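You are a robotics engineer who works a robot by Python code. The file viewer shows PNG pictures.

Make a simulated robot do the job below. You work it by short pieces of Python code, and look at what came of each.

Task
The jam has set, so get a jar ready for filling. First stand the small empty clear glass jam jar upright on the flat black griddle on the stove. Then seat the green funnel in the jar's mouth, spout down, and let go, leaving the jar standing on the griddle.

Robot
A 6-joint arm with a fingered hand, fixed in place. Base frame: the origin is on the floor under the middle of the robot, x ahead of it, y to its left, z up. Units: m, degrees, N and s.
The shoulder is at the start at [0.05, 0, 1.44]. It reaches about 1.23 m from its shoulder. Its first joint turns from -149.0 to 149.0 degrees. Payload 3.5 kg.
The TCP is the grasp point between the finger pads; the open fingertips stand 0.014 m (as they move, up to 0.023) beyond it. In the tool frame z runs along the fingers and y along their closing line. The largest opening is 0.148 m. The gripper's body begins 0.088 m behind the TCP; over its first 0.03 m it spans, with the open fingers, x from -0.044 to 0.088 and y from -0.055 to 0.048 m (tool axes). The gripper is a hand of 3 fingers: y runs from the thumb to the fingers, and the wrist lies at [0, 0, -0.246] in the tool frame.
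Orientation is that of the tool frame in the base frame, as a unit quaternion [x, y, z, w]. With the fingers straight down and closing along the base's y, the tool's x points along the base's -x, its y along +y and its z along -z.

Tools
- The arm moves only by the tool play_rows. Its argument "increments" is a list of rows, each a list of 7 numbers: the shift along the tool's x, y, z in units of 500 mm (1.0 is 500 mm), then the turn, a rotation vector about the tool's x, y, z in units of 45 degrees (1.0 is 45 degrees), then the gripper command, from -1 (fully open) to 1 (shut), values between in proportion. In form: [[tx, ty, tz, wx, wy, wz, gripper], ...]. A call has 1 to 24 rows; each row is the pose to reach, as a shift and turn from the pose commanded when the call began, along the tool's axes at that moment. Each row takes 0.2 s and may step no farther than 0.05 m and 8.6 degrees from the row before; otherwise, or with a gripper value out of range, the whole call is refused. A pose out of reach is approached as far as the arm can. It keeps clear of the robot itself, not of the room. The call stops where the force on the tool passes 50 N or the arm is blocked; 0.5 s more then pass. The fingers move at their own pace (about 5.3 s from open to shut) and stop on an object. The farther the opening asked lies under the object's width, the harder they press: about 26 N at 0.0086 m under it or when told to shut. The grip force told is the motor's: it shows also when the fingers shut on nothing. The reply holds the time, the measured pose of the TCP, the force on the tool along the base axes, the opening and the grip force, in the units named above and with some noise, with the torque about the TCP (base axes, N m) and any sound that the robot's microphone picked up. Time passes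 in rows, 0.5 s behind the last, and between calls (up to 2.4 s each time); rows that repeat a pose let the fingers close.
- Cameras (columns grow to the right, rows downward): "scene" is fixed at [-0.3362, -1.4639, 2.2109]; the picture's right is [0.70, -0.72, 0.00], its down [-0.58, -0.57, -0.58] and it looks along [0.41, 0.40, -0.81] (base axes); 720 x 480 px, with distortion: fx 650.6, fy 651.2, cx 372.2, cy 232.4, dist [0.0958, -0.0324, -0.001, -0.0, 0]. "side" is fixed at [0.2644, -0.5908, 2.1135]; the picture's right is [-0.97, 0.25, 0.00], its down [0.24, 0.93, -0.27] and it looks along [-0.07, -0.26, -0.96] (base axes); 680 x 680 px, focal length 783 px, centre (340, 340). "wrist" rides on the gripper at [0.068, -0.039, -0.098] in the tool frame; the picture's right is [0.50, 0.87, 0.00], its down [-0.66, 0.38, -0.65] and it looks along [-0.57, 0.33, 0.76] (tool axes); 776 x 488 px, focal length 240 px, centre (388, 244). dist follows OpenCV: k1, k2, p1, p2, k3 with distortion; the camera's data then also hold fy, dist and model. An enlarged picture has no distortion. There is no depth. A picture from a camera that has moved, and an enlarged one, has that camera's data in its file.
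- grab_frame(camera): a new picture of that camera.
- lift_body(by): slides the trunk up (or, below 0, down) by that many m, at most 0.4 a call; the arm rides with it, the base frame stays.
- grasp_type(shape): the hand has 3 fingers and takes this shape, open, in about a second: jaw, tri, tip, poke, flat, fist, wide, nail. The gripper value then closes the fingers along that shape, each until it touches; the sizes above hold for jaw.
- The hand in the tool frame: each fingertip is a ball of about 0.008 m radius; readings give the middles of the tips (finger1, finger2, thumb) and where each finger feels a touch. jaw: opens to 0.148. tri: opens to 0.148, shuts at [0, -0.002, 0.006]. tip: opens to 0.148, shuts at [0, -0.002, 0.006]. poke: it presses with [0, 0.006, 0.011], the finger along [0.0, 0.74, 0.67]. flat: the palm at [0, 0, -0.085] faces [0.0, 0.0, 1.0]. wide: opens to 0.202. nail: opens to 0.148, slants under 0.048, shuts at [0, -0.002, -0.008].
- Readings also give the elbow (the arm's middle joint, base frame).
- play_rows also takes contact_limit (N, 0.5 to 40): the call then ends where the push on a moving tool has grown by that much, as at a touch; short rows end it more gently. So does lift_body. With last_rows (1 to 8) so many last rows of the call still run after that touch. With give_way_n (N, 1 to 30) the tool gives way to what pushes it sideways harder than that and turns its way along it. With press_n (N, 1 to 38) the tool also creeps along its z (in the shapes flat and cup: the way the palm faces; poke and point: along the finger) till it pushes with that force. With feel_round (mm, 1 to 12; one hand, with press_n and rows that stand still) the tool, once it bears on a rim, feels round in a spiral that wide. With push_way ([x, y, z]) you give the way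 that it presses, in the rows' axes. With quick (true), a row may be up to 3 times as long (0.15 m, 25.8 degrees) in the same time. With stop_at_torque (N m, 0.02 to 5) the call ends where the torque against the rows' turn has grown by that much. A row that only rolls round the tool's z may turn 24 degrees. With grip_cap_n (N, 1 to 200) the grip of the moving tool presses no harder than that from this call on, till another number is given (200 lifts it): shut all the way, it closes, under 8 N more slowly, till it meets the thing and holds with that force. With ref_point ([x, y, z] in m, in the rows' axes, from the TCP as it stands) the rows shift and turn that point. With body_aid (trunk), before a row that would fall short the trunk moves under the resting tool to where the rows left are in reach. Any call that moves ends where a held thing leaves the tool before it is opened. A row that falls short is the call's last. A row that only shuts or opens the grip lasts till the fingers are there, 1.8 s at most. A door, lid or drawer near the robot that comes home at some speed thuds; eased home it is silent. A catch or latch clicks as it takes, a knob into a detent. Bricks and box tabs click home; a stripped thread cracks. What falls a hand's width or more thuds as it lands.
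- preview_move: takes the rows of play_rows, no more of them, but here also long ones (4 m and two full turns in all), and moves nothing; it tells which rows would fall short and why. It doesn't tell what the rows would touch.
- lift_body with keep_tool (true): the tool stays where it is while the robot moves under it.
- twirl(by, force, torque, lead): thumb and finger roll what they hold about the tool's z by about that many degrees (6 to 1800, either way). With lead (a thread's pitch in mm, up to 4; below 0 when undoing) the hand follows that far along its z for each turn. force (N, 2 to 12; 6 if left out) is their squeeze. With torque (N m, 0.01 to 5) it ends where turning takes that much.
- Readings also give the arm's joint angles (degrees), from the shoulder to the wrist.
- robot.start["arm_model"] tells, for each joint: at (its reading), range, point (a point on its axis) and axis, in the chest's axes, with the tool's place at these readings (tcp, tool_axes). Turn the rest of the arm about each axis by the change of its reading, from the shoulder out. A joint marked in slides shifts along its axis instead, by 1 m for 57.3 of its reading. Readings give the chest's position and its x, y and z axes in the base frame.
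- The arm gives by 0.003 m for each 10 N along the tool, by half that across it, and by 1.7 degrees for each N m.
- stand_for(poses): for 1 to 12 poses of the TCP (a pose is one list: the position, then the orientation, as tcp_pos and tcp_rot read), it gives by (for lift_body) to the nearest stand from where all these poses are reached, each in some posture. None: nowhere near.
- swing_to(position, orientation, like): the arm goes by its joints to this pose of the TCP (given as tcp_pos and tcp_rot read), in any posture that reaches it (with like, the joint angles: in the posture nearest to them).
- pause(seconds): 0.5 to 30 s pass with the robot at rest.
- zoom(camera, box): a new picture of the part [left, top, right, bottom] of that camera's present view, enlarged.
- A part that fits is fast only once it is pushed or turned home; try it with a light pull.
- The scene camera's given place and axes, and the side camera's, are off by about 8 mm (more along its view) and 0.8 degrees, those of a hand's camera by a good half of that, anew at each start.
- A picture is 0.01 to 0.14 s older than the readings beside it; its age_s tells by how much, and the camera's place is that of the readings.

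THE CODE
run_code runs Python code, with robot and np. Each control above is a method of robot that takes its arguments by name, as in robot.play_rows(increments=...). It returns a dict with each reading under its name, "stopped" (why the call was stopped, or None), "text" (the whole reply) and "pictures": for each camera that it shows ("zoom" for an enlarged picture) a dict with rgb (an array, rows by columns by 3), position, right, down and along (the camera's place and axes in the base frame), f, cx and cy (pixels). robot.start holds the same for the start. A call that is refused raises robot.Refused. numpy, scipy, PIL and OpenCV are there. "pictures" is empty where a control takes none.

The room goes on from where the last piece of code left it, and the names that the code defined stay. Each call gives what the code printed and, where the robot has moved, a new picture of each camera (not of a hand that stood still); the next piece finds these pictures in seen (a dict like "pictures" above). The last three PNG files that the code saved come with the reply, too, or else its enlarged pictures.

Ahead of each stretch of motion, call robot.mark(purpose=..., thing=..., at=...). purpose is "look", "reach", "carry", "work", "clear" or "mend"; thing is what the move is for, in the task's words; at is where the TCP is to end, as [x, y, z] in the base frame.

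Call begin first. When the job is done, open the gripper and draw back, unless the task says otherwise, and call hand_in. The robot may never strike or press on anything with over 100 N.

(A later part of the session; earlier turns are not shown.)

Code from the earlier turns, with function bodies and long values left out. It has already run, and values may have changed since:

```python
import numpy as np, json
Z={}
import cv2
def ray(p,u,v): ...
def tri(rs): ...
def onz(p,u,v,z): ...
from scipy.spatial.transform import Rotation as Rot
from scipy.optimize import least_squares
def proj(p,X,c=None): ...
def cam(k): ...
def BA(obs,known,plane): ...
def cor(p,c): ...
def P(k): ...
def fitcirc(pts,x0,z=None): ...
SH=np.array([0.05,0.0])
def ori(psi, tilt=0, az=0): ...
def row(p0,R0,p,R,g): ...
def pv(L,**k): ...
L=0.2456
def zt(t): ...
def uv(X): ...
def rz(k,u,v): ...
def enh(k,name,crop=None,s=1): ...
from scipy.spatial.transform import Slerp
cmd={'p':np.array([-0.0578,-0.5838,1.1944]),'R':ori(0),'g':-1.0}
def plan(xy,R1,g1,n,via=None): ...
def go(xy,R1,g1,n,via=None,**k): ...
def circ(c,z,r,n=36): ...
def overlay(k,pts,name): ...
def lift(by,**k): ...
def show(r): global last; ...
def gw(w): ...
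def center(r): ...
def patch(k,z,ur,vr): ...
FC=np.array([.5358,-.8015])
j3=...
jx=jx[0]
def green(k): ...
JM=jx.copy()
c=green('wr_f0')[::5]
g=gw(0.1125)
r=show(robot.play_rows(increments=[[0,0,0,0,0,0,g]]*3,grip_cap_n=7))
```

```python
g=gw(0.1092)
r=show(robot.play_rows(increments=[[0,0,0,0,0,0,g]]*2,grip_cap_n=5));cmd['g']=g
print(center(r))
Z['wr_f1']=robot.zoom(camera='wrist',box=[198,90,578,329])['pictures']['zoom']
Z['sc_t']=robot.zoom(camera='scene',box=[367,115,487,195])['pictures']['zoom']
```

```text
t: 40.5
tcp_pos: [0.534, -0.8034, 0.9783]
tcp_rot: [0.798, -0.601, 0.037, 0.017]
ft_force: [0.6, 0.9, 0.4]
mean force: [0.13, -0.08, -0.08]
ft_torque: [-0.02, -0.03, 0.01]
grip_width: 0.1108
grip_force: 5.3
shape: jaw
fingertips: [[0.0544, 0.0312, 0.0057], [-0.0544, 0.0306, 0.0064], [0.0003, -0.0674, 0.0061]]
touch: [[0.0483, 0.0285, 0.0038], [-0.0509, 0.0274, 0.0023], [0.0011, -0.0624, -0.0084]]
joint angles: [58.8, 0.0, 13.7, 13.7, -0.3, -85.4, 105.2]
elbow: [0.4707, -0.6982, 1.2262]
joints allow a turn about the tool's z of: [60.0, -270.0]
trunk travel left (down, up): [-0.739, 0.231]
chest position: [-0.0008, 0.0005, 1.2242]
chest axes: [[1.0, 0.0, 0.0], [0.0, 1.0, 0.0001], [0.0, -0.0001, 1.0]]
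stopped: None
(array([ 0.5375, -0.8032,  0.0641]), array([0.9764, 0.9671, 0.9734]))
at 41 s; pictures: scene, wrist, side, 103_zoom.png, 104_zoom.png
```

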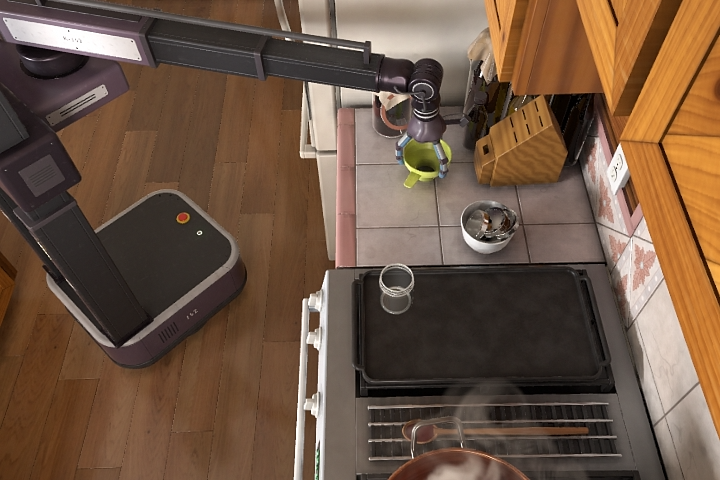

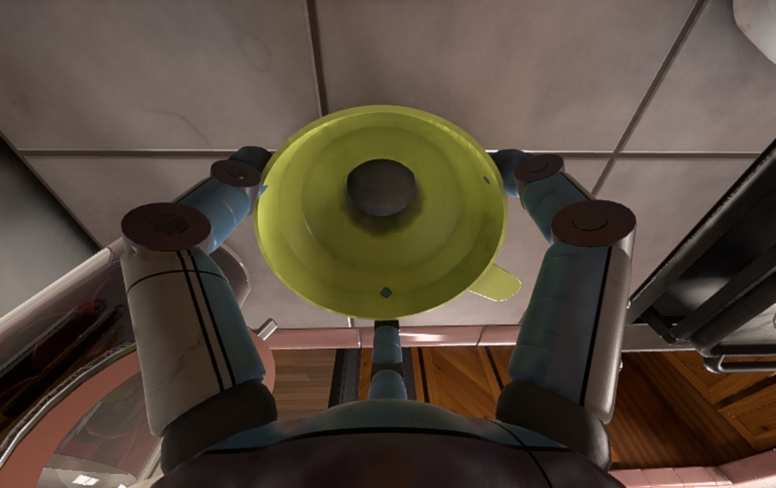

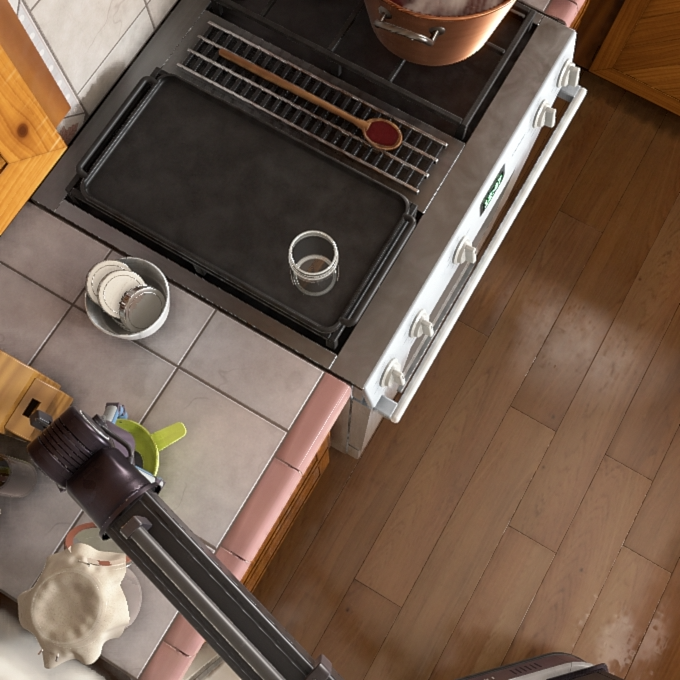

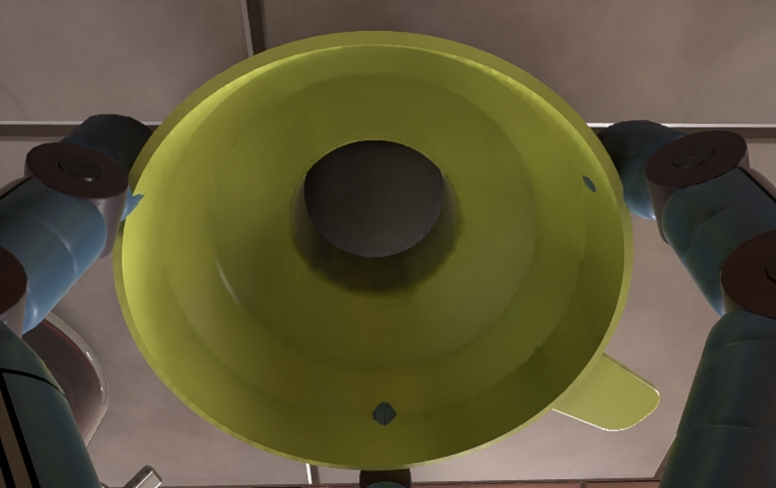

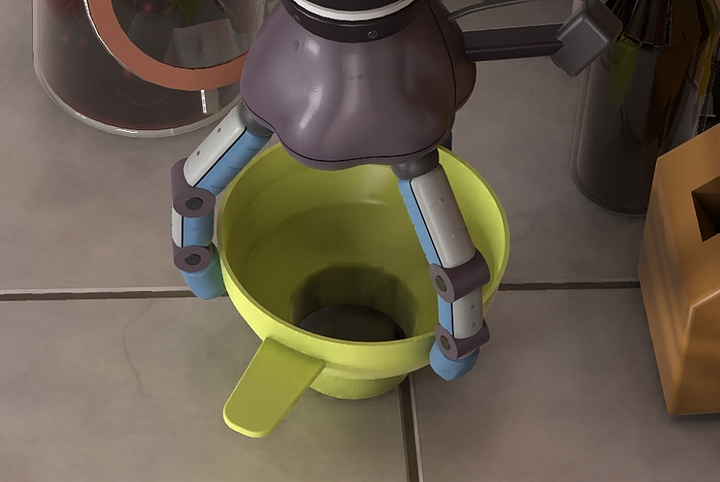

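```python
robot.mark(purpose='carry',thing='green funnel',at=[JM[0]-.003,JM[1],1.092])
r=lift(0.162)
print(center(r))
Z['wr_f2']=robot.zoom(camera='wrist',box=[198,90,578,329])['pictures']['zoom']
Z['sc_f2']=robot.zoom(camera='scene',box=[375,60,510,150])['pictures']['zoom']
```

```text
t: 43.0
tcp_pos: [0.5337, -0.8027, 1.1409]
tcp_rot: [0.798, -0.601, 0.037, 0.017]
ft_force: [0.5, -0.1, 0.0]
ft_torque: [0.02, -0.01, -0.03]
grip_width: 0.1107
grip_force: 3.7
shape: jaw
fingertips: [[0.0539, 0.0301, 0.0058], [-0.0543, 0.0299, 0.0065], [-0.0003, -0.068, 0.0063]]
touch: [[0.0491, 0.029, 0.0035], [-0.0513, 0.0269, 0.0021], [0.0007, -0.0633, -0.0098]]
joint angles: [58.8, 0.0, 13.7, 13.7, -0.3, -85.4, 105.2]
elbow: [0.472, -0.6972, 1.3838]
trunk travel left (down, up): [-0.901, 0.069]
chest position: [-0.001, -0.0008, 1.3859]
chest axes: [[1.0, 0.0, 0.0], [0.0, 1.0, 0.0002], [0.0, -0.0002, 1.0]]
stopped: None
(array([ 0.5379, -0.8019,  0.0638]), array([1.1389, 1.1296, 1.1358]))
at 43 s; pictures: scene, wrist, side, 107_zoom.png, 108_zoom.png
```

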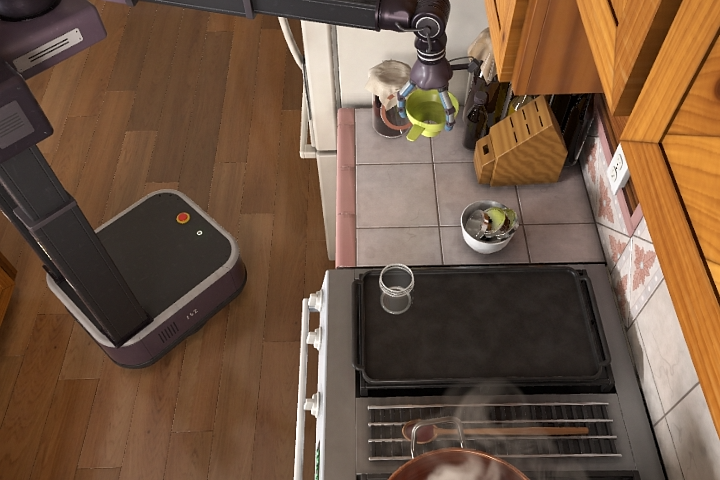

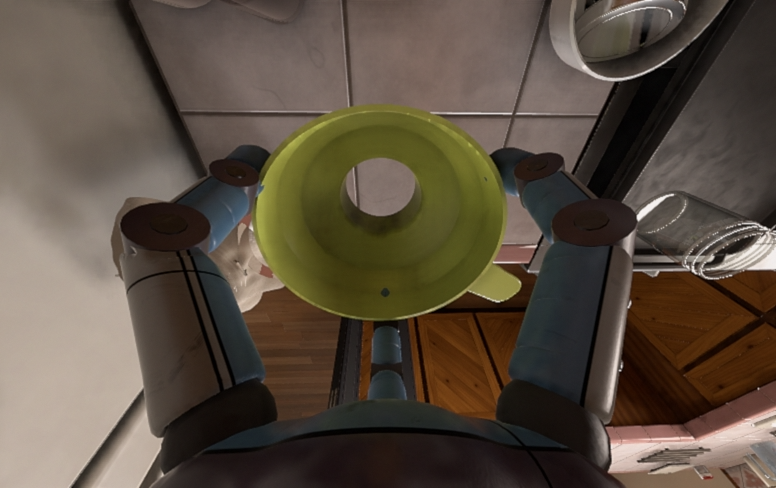

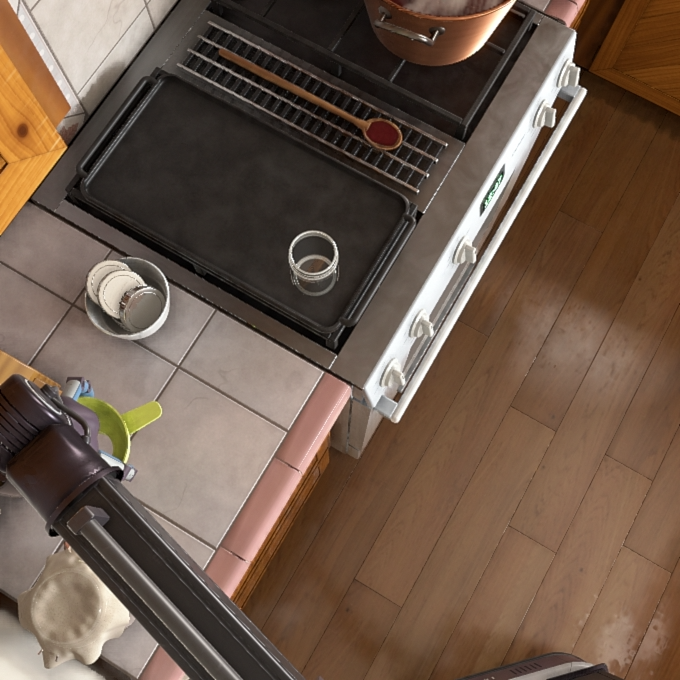

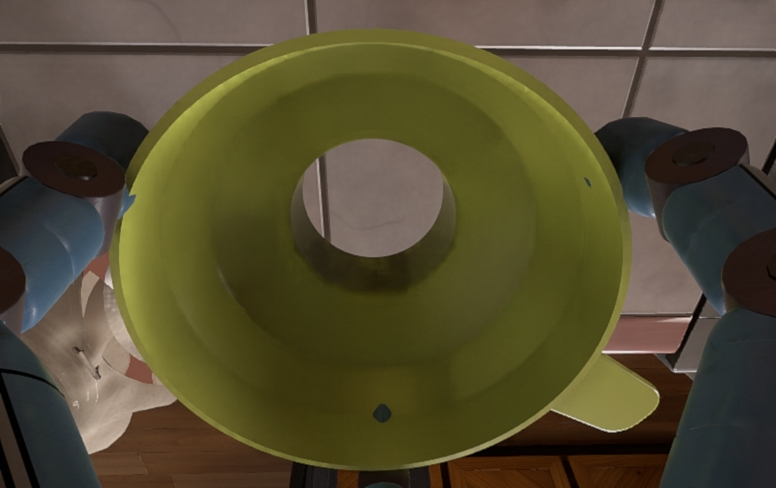

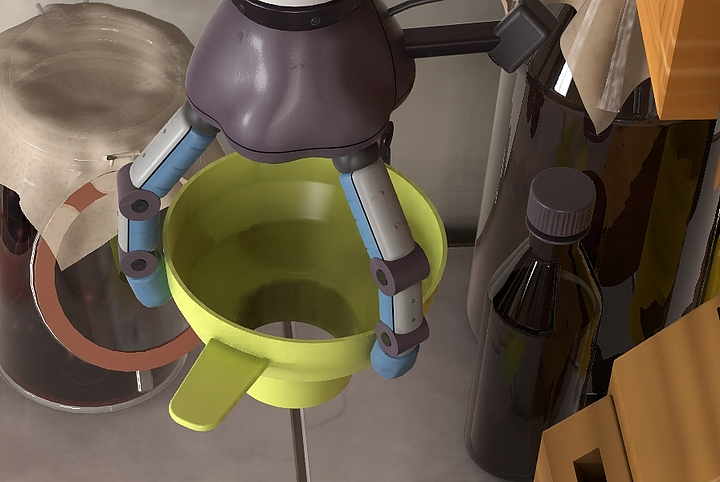

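```python
def onplane(p,u,v,c,n):
    o,d=ray(p,u,v);return o+d*((c-o)@n)/(d@n)
def fitfun(data,x0):
    def res(x):
        n=np.array([x[3],x[4],1]);n/=np.linalg.norm(n);out=[]
        for p,pts,h,rad,w in data:
            c=x[:3]-h*n
            out+=[w*(np.linalg.norm(onplane(p,u,v,c,n)-c)-rad) for u,v in pts]
        return out
    s=least_squares(res,x0,loss='cauchy',f_scale=.0006,x_scale=[.001,.001,.001,.01,.01])
    n=np.array([s.x[3],s.x[4],1]);n/=np.linalg.norm(n)
    print('rim',s.x[:3],'tilt',np.degrees(n[:2]),'spout',s.x[:3]-.075*n,'res tail',s.fun[-5:])
    return s.x[:3],n
def rimpts(k):
    c=green(k)[::25];return c[~((c[:,0]>545)&(c[:,1]>335))]
fitfun([(P('wr_f0'),rimpts('wr_f0'),0,.0607,1),(P('wr_f0'),[(312,188),(450,185),(382,251),(332,232),(432,230)],.075,.0255,2)],[.534,-.8,.987,0,0])
c,n=fitfun([(P('wr_f2'),rimpts('wr_f2'),0,.0607,1),(P('wr_f2'),[(303,192),(443,192),(374,257),(323,238),(424,237)],.075,.0255,2)],[.536,-.8,1.15,0,0])
fitfun([(P('sc_f2'),[(163,240),(447,240),(305,343),(210,312),(205,166),(420,184)],0,.0607,1),(P('sc_f2'),[(297,408),(262,400),(335,398)],.075,.0278,1)],[.536,-.8,1.15,0,0])
Rm=Rot.from_quat(r['tcp_rot'])
sp_t=Rm.inv().apply(c-.075*n-r['tcp_pos']);n_t=Rm.inv().apply(n);print(sp_t,n_t)
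for psi in(70,83,95,106):
  for t in(6,6.5,7,7.5):
    R=ori(psi,t,278);tc=JM[:2]-R.apply(sp_t+.012*n_t)[:2]
    print(psi,t,'fun tilt',np.degrees(R.apply(n_t)[:2]),'tcp',tc,'wrist r',np.linalg.norm(tc-L*R.apply([0,0,1])[:2]-SH))
```

```text
rim [ 0.5339 -0.8007  0.987 ] tilt [-0.1576  0.1292] spout [ 0.5341 -0.8009  0.912 ] res tail [-0.0004 -0.0001 -0.     -0.      0.0004]
rim [ 0.5363 -0.7976  1.1503] tilt [ 0.441  -0.8824] spout [ 0.5358 -0.7964  1.0753] res tail [ 0.0003  0.0005 -0.0004  0.0006  0.0005]
rim [ 0.5383 -0.799   1.15  ] tilt [-0.1467 -0.2708] spout [ 0.5385 -0.7987  1.075 ] res tail [ 0.      0.0001  0.0001 -0.0002  0.0001]
[-0.0107 -0.0026  0.065 ] [ 0.0964 -0.0205 -0.9951]
70 6 fun tilt [-1.6197  0.3413] tcp [ 0.1845 -1.0146] wrist r 0.9978357968567296
70 6.5 fun tilt [-1.6892  0.8362] tcp [ 0.1844 -1.0142] wrist r 0.9952386686824573
70 7 fun tilt [-1.7588  1.331 ] tcp [ 0.1844 -1.0137] wrist r 0.9926435809545645
70 7.5 fun tilt [-1.8283  1.8257] tcp [ 0.1843 -1.0132] wrist r 0.9900507313013943
83 6 fun tilt [-0.3422  0.3089] tcp [ 0.1864 -1.0157] wrist r 0.9991958695334957
83 6.5 fun tilt [-0.4118  0.804 ] tcp [ 0.1864 -1.0153] wrist r 0.9965973969321644
83 7 fun tilt [-0.4814  1.299 ] tcp [ 0.1863 -1.0148] wrist r 0.9940008601928343
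83 7.5 fun tilt [-0.5509  1.794 ] tcp [ 0.1862 -1.0144] wrist r 0.9914064570532959
95 6 fun tilt [0.8163 0.5337] tcp [ 0.1884 -1.0164] wrist r 1.000072306015157
95 6.5 fun tilt [0.7467 1.0287] tcp [ 0.1883 -1.0159] wrist r 0.9974729606917186
95 7 fun tilt [0.6772 1.5237] tcp [ 0.1883 -1.0154] wrist r 0.9948754836767776
95 7.5 fun tilt [0.6076 2.0185] tcp [ 0.1882 -1.015 ] wrist r 0.9922800727789938
106 6 fun tilt [1.8163 0.9462] tcp [ 0.1903 -1.0166] wrist r 1.0005227011361673
106 6.5 fun tilt [1.7467 1.441 ] tcp [ 0.1902 -1.0161] wrist r 0.9979229028285003
106 7 fun tilt [1.6772 1.9357] tcp [ 0.1902 -1.0156] wrist r 0.9953249380023501
106 7.5 fun tilt [1.6077 2.4303] tcp [ 0.1901 -1.0152] wrist r 0.9927290045030436
at 43 s; pictures: none, as the robot has not moved
```

```python
RP=ori(80,7.5,278)
tc=JM[:2]-RP.apply(sp_t+.012*n_t)[:2]+[-.0005,.0012]
r=go(tc,RP,cmd['g'],17)
print(center(r))
Z['wr_f3']=robot.zoom(camera='wrist',box=[198,90,578,329])['pictures']['zoom']
Z['sc_f3']=robot.zoom(camera='scene',box=[312,205,486,321])['pictures']['zoom']
Z['side_f3']=robot.zoom(camera='side',box=[240,190,400,350])['pictures']['zoom']
```

```text
Traceback (most recent call last):
  File "code29", line 3, in <module>
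    r=go(tc,RP,cmd['g'],17)
  File "code9", line 19, in go
    assert t.startswith('every row'),t
           ~~~~~~~~~~~~^^^^^^^^^^^^^
AssertionError: would fall short: row 16 (row 16: joint 2, 3 at its end (1 is at the shoulder); short by 0.011 m and 1.0 degrees; no clear posture reaches the last pose from here; with body_aid the robot looks for a place from which the rows are in reach)
fingertips at the last pose, as now bent (base frame): [[0.146, -1.062, 1.144], [0.165, -0.955, 1.13], [0.251, -1.026, 1.141]]
at 43 s; pictures: scene, wrist, side
```

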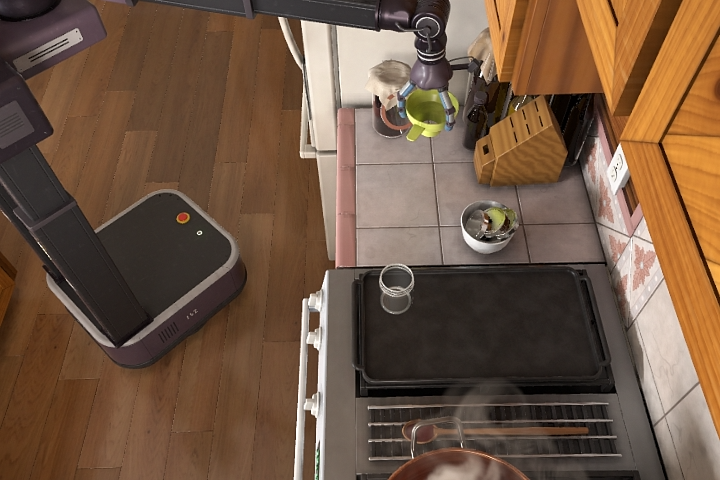

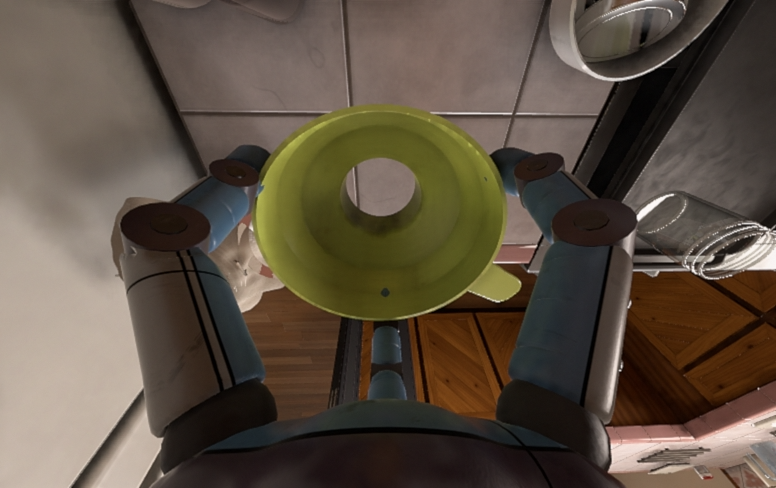

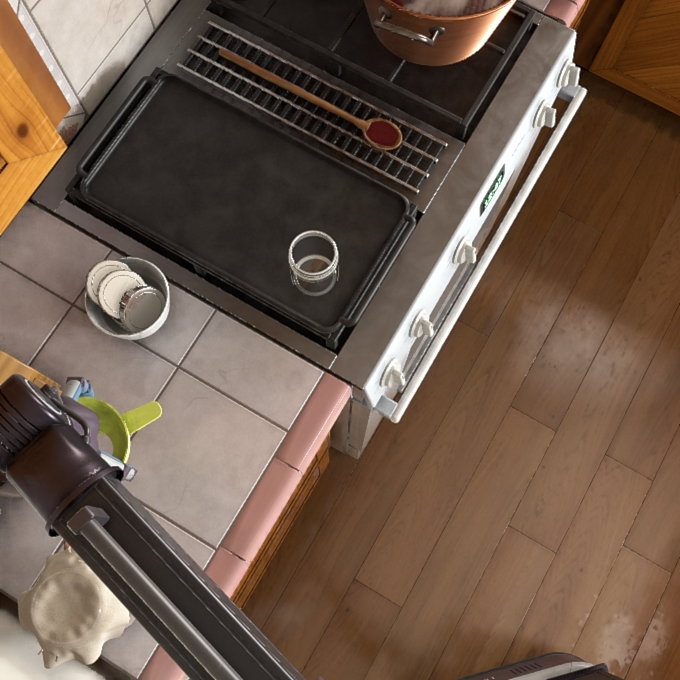

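```python
for t in(8,8.5,9):
    RP=ori(80,t,278)
    tc=JM[:2]-RP.apply(sp_t+.012*n_t)[:2]+[-.0005,.0012]
    tx=robot.preview_move(increments=plan(tc,RP,cmd['g'],17)[0])['text'];print(t,tx.split('\n')[0])
    if tx.startswith('every'):break
r=go(tc,RP,cmd['g'],17)
print(center(r))
Z['wr_f3']=robot.zoom(camera='wrist',box=[198,90,578,329])['pictures']['zoom']
Z['sc_f3']=robot.zoom(camera='scene',box=[312,205,486,321])['pictures']['zoom']
Z['side_f3']=robot.zoom(camera='side',box=[240,190,400,350])['pictures']['zoom']
```

```text
8 would fall short: row 16 (row 16: joint 2, 3 at its end (1 is at the shoulder); short by 0.011 m and 1.0 degrees; no clear posture reaches the last pose from here; with body_aid the robot looks for a place from which the rows are in reach)
8.5 would fall short: row 16 (row 16: joint 2, 3 at its end (1 is at the shoulder); short by 0.011 m and 1.0 degrees; no clear posture reaches the last pose from here; with body_aid the robot looks for a place from which the rows are in reach)
9 would fall short: row 16 (row 16: the arm is stretched; short by 0.011 m and 1.0 degrees; no clear posture reaches the last pose from here; with body_aid the robot looks for a place from which the rows are in reach)
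Traceback (most recent call last):
  File "code30", line 6, in <module>
    r=go(tc,RP,cmd['g'],17)
  File "code9", line 19, in go
    assert t.startswith('every row'),t
           ~~~~~~~~~~~~^^^^^^^^^^^^^
AssertionError: would fall short: row 16 (row 16: the arm is stretched; short by 0.011 m and 1.0 degrees; no clear posture reaches the last pose from here; with body_aid the robot looks for a place from which the rows are in reach)
fingertips at the last pose, as now bent (base frame): [[0.145, -1.06, 1.146], [0.164, -0.954, 1.129], [0.251, -1.025, 1.142]]
at 43 s; pictures: scene, wrist, side
```

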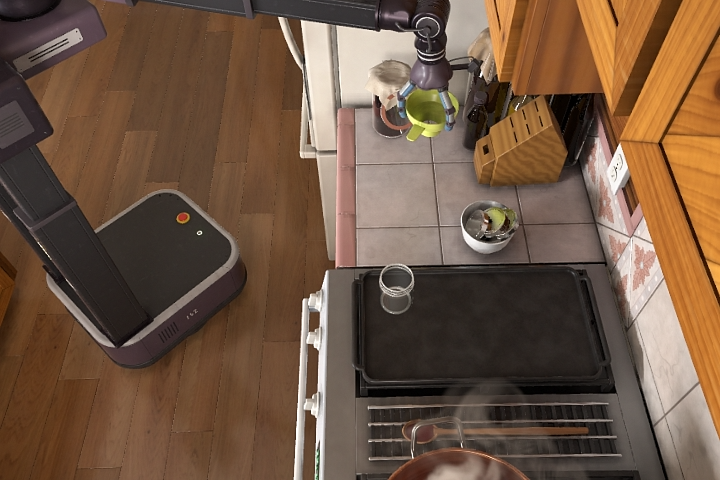

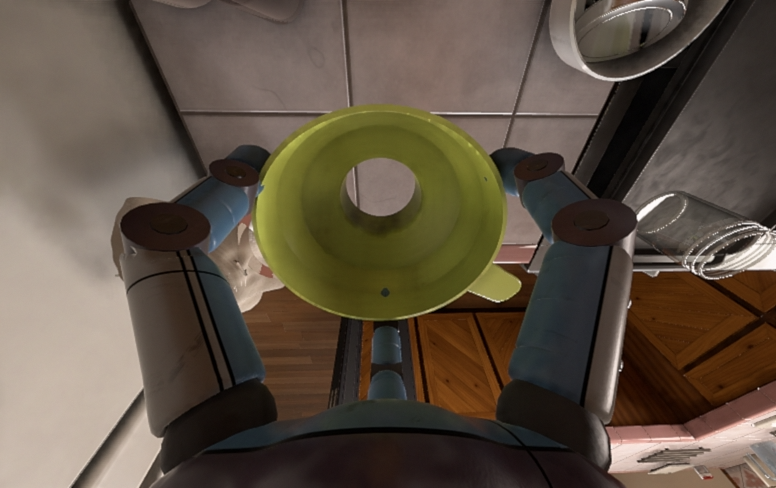

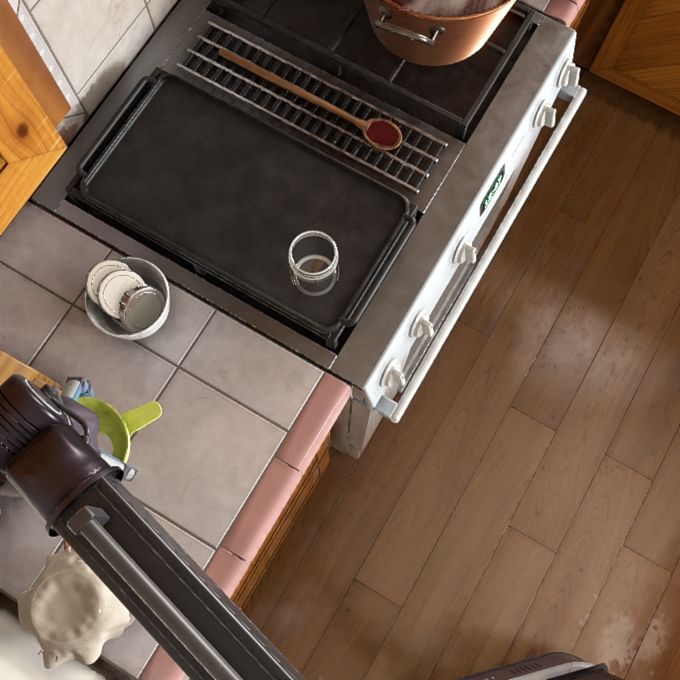

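```python
def plan(xy,R1,g1,n,dz=0):
    p,R,g=cmd['p'],cmd['R'],cmd['g']
    zw=p[2]-L*R.apply([0,0,1])[2]
    sl=Slerp([0,1],Rot.concatenate([R,R1]));rows=[]
    for i in range(1,n+1):
        t=i/n;s=t*t*(3-2*t);Ri=sl(s)
        q=(1-s)*p[:2]+s*np.array(xy)
        pi=np.r_[q,zw+L*Ri.apply([0,0,1])[2]+s*(dz or 0)]
        rows.append([float(x) for x in row(p,R,pi,Ri,g+(g1-g)*min(1,t*1.3))])
    return rows,pi
RP=ori(80,7.5,278)
tc=JM[:2]-RP.apply(sp_t+.012*n_t)[:2]+[-.0005,.0012]
for dz in np.arange(-.003,.0031,.0005):
    print(round(dz,4),robot.preview_move(increments=plan(tc,RP,cmd['g'],17,dz)[0])['text'][:110].split('\n')[0])
```

```text
-0.003 every row is in reach
-0.0025 every row is in reach
-0.002 every row is in reach
-0.0015 every row is in reach
-0.001 every row is in reach
-0.0005 every row is in reach
0.0 would fall short: row 16 (row 16: joint 2, 3 at its end (1 is at the shoulder); short by 0.011 m and 1.0 degre
0.0005 would fall short: row 14, 15, 16, 17 (row 14: the arm is stretched; short by 0.013 m and 1.0 degrees; no clear
0.001 would fall short: row 14, 15, 16, 17 (row 14: the arm is stretched; short by 0.025 m and 2.0 degrees; no clear
0.0015 would fall short: row 13, 14, 15, 16, 17 (row 13: the arm is stretched; short by 0.019 m and 1.0 degrees; no c
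0.002 would fall short: row 12, 13, 14, 15, 16, 17 (row 12: the arm is stretched; short by 0.011 m and 1.0 degrees; 
0.0025 would fall short: row 12, 13, 14, 15, 16, 17 (row 12: the arm is stretched; short by 0.032 m and 2.0 degrees; 
0.003 would fall short: row 11, 12, 13, 14, 15, 16, 17 (row 11: the arm is stretched; short by 0.022 m and 1.0 degre
at 43 s; pictures: scene, wrist, side
```

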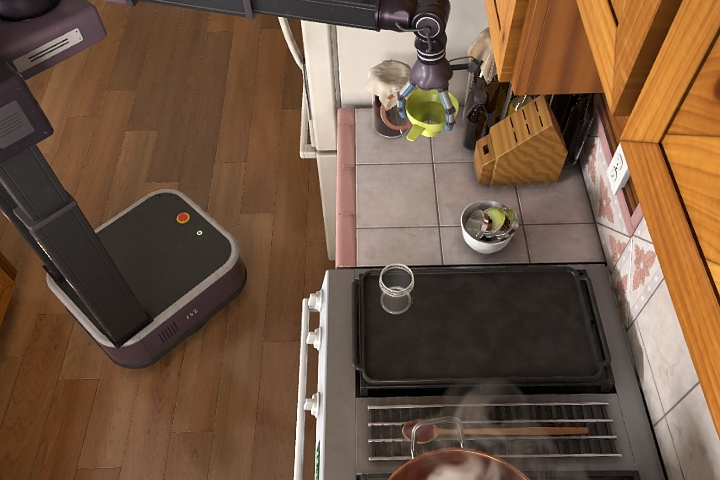

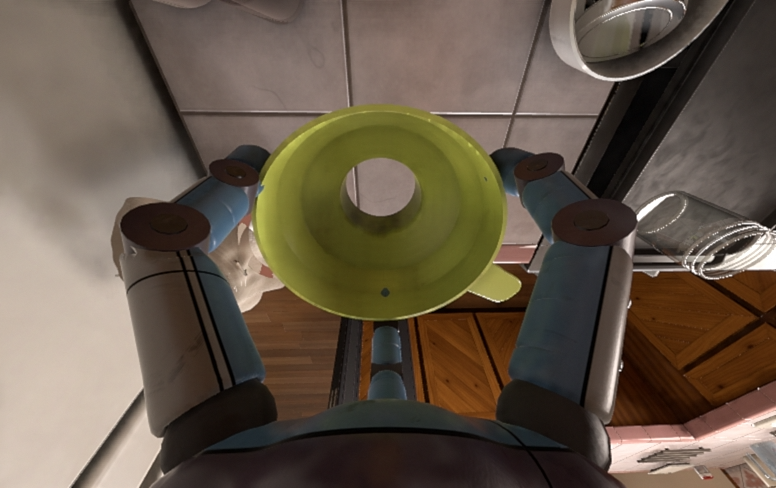

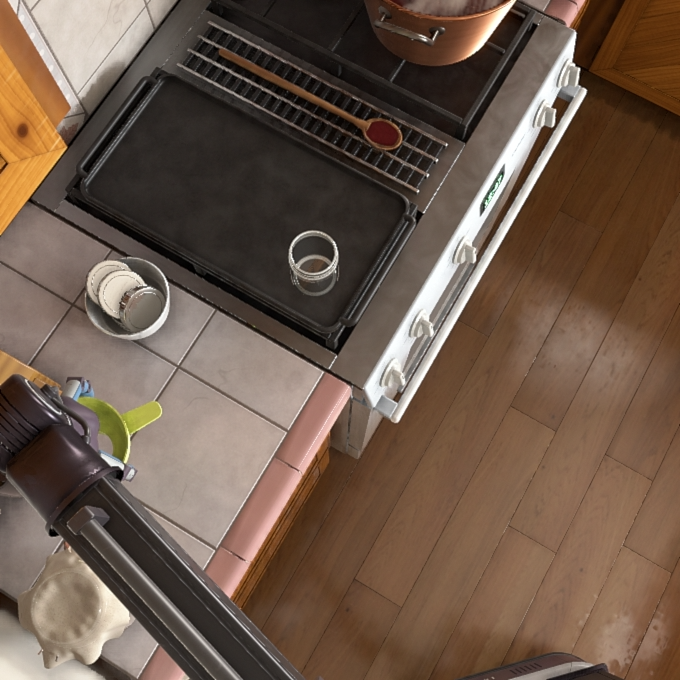

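```python
r=go(tc,RP,cmd['g'],17,-0.002)
print(center(r))
Z['wr_f3']=robot.zoom(camera='wrist',box=[198,90,578,329])['pictures']['zoom']
Z['sc_f3']=robot.zoom(camera='scene',box=[312,205,486,321])['pictures']['zoom']
Z['side_f3']=robot.zoom(camera='side',box=[240,190,400,350])['pictures']['zoom']
```

```text
cmd [ 0.1853 -1.0129  1.1397]
t: 46.9
tcp_pos: [0.1844, -1.0138, 1.1431]
tcp_rot: [-0.642, 0.764, -0.055, -0.037]
ft_force: [0.0, 0.0, -1.4]
ft_torque: [0.01, -0.01, -0.05]
grip_width: 0.1102
grip_force: 3.8
shape: jaw
fingertips: [[0.0539, 0.0301, 0.0058], [-0.0544, 0.03, 0.0061], [-0.0003, -0.068, 0.0063]]
touch: [[0.0491, 0.0281, 0.0034], [-0.0509, 0.0273, 0.0023], [0.0009, -0.0636, -0.009]]
joint angles: [82.4, 0.0, 15.8, 15.8, -0.2, -82.4, 107.5]
elbow: [0.1712, -0.88, 1.3864]
joints allow a turn about the tool's z of: [60.0, -280.0]
trunk travel left (down, up): [-0.901, 0.069]
chest position: [-0.001, -0.0008, 1.3859]
chest axes: [[1.0, 0.0, 0.0], [0.0, 1.0, 0.0002], [0.0, -0.0002, 1.0]]
stopped: None
(array([ 0.1887, -1.0153,  0.0637]), array([1.1431, 1.129 , 1.1393]))
at 47 s; pictures: scene, wrist, side, 133_zoom.png, 134_zoom.png, 135_zoom.png
```

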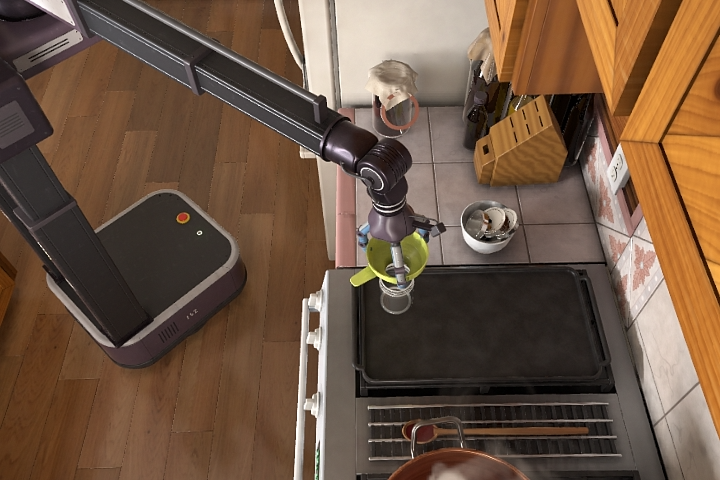

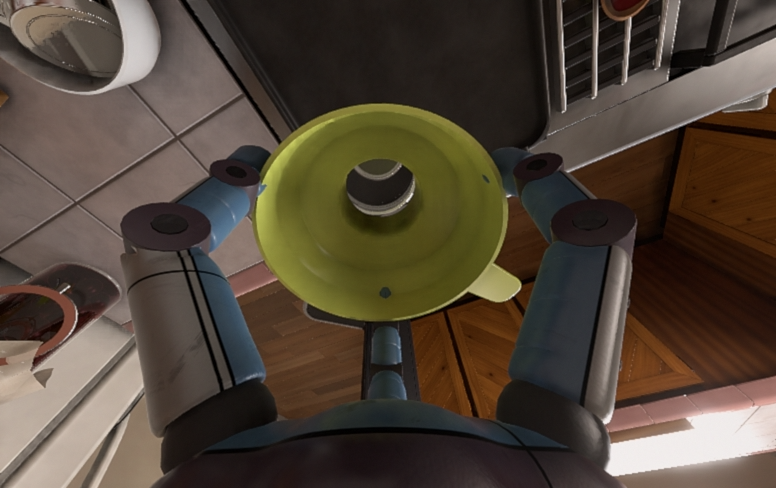

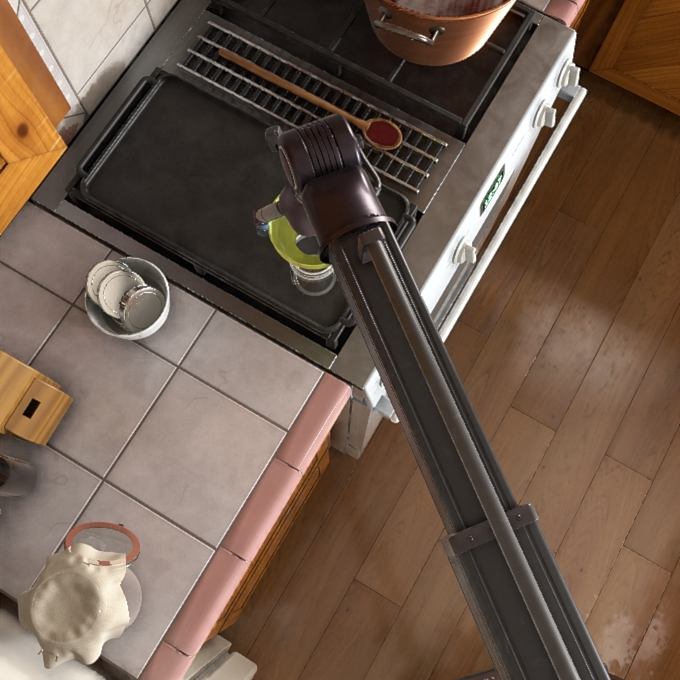

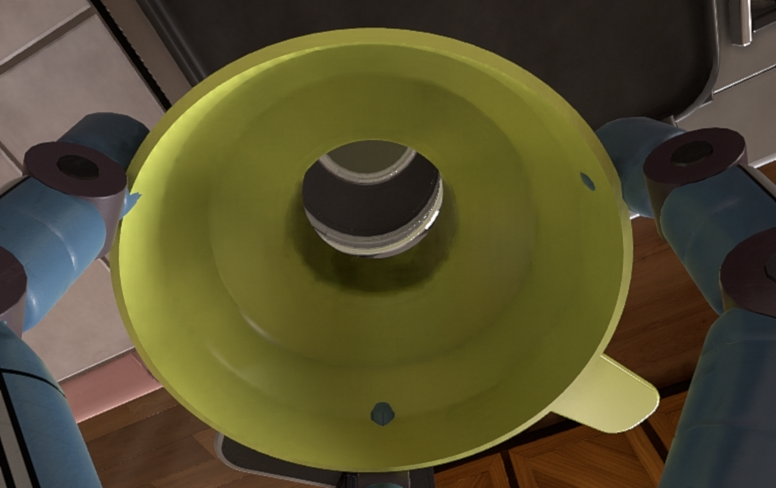

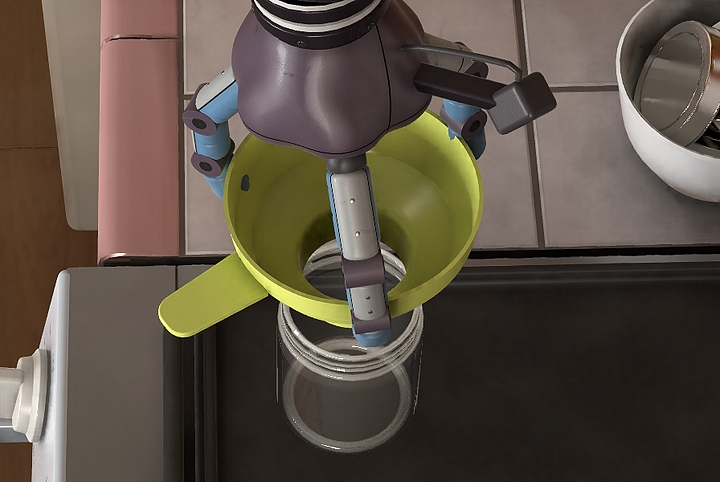

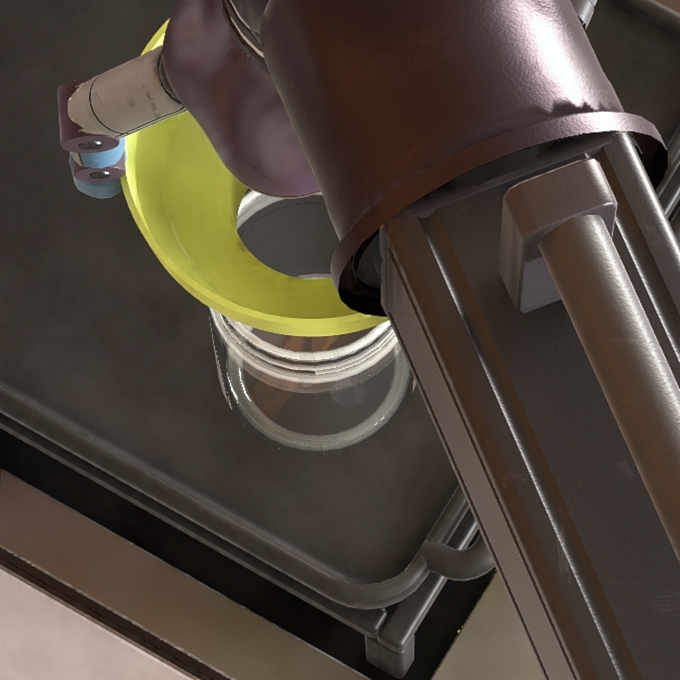

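```python
print('jar',JM)
x0=[.19,-1.01,1.152,0,0]
dw=[(P('wr_f3'),rimpts('wr_f3'),0,.0607,1),(P('wr_f3'),[(303,192),(443,192),(374,259),(323,239),(424,238)],.075,.0255,2)]
ds=[(P('sc_f3'),[(224,195),(483,197),(340,306),(265,275),(440,274),(470,238),(245,140),(455,128),(234,236)],0,.0607,1),(P('sc_f3'),[(303,274),(315,251),(333,240),(395,252),(406,274)],.075,.0255,1)]
dd=[(P('side_f3'),[(122,170),(137,225),(143,53),(300,323),(215,298),(170,265)],0,.0607,1),(P('side_f3'),[(238,213),(250,192)],.075,.0255,1)]
c,n=fitfun(dw,x0);fitfun(ds,x0);c2,n2=fitfun(ds+dd,x0)
overlay('wr_f3',[circ(JM,JM[2],.0313),circ(JM,.951,.0355)],'a.png')
def circn(c,n,rad):
    a=np.cross(n,[1,0,0]);a/=np.linalg.norm(a);b=np.cross(n,a);t=np.linspace(0,6.283,48)[:,None];return c+rad*(np.cos(t)*a+np.sin(t)*b)
for k,f in(('sc_f3','b.png'),('side_f3','c.png')):
    overlay(k,[circ(JM,JM[2],.0345),circn(c2,n2,.0607),circn(c2-.075*n2,n2,.0255)],f)
```

```text
jar [ 0.1912 -1.0122  1.0524  0.0344]
rim [ 0.1879 -1.0111  1.1526] tilt [-0.4687  1.4495] spout [ 0.1885 -1.013   1.0776] res tail [ 0.0002  0.0006 -0.      0.0002  0.0002]
rim [ 0.1928 -1.0094  1.1455] tilt [-0.4185  2.3117] spout [ 0.1934 -1.0125  1.0705] res tail [ 0.0001  0.0002 -0.0001 -0.0001 -0.    ]
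rim [ 0.1874 -1.0134  1.1564] tilt [-0.2385  2.6575] spout [ 0.1878 -1.0169  1.0815] res tail [ 0.0007 -0.0001 -0.0003 -0.0003 -0.0024]
at 47 s; pictures: a.png, b.png, c.png
```

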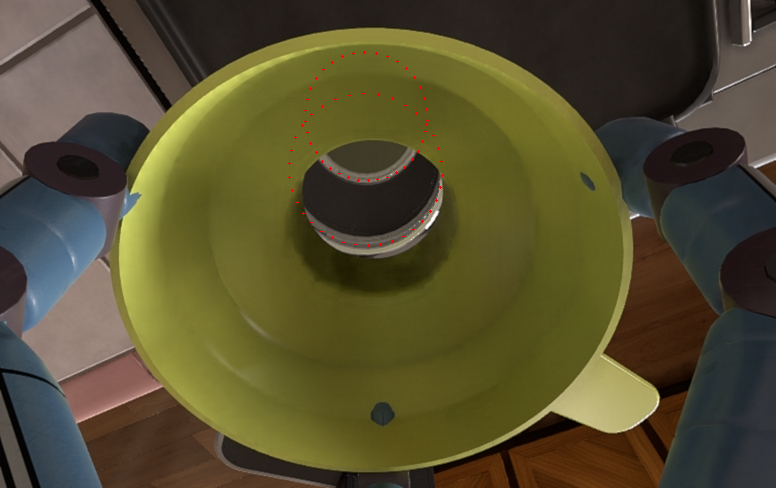

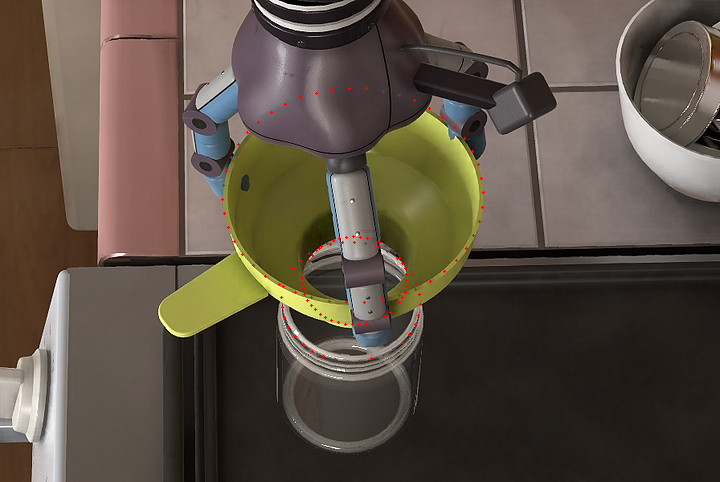

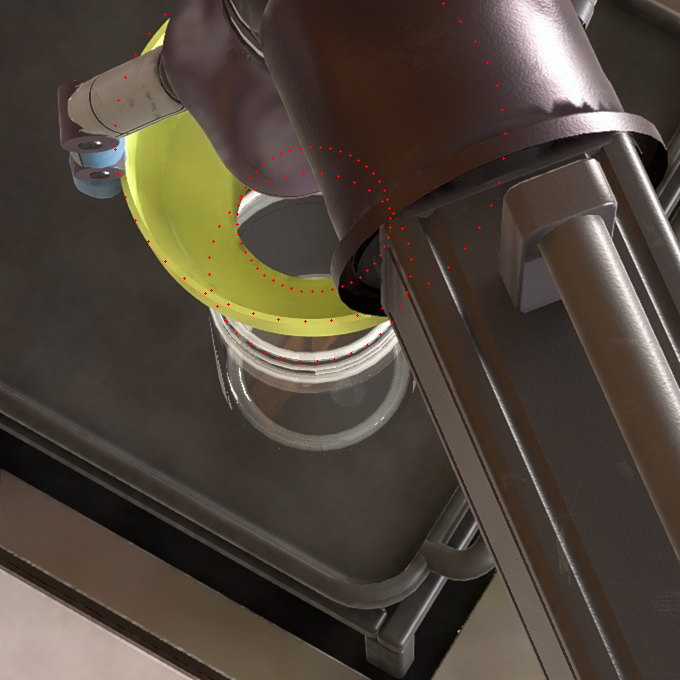

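```python
r=go(cmd['p'][:2]+[.0018,.0015],RP,cmd['g'],1)
r=lift(-0.058,contact_limit=2)
print(center(r))
Z['wr_f4']=robot.zoom(camera='wrist',box=[198,90,578,329])['pictures']['zoom']
Z['sc_f4']=robot.zoom(camera='scene',box=[312,205,486,321])['pictures']['zoom']
Z['side_f4']=robot.zoom(camera='side',box=[240,190,400,350])['pictures']['zoom']
```

```text
cmd [ 0.1871 -1.0114  1.1397]
t: 47.9
tcp_pos: [0.1867, -1.0114, 1.1432]
tcp_rot: [-0.642, 0.764, -0.055, -0.037]
ft_force: [0.5, 0.1, -1.1]
ft_torque: [-0.01, 0.0, 0.02]
grip_width: 0.1102
grip_force: 3.3
shape: jaw
fingertips: [[0.0539, 0.0301, 0.0058], [-0.0544, 0.03, 0.0061], [0.0005, -0.0674, 0.0055]]
touch: [[0.0491, 0.0292, 0.0041], [-0.0506, 0.027, 0.002], [0.0004, -0.0615, -0.009]]
joint angles: [82.3, 0.0, 15.7, 15.7, -0.2, -82.4, 107.6]
elbow: [0.1711, -0.8817, 1.3841]
joints allow a turn about the tool's z of: [60.0, -280.0]
trunk travel left (down, up): [-0.901, 0.069]
chest position: [-0.0011, -0.0008, 1.3859]
chest axes: [[1.0, 0.0, 0.0], [0.0, 1.0, 0.0002], [0.0, -0.0002, 1.0]]
stopped: None
t: 51.7
tcp_pos: [0.186, -1.0132, 1.0912]
tcp_rot: [-0.642, 0.764, -0.055, -0.037]
ft_force: [0.5, 0.1, -0.5]
ft_torque: [0.0, -0.01, 0.01]
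grip_width: 0.1101
grip_force: 4.7
shape: jaw
fingertips: [[0.0539, 0.0301, 0.0058], [-0.053, 0.0292, 0.0066], [0.0005, -0.0674, 0.0055]]
touch: [[0.0481, 0.0281, 0.0039], [-0.0499, 0.0258, 0.0012], [0.0013, -0.0622, -0.0106]]
joint angles: [82.3, 0.0, 15.7, 15.7, -0.2, -82.4, 107.6]
elbow: [0.1663, -0.8822, 1.3346]
trunk travel left (down, up): [-0.851, 0.119]
chest position: [0.0003, -0.0009, 1.3358]
chest axes: [[1.0, 0.0, 0.0], [0.0, 1.0, 0.0004], [0.0, -0.0004, 1.0]]
stopped: the force on the tool changed by as much as was asked; the commanded pose is now the measured one
stopped: the force on the tool changed by as much as was asked; the commanded pose is now the measured one
(array([ 0.1902, -1.0157,  0.063 ]), array([1.0912, 1.0769, 1.0883]))
at 52 s; pictures: scene, wrist, side, 140_zoom.png, 141_zoom.png, 142_zoom.png
```

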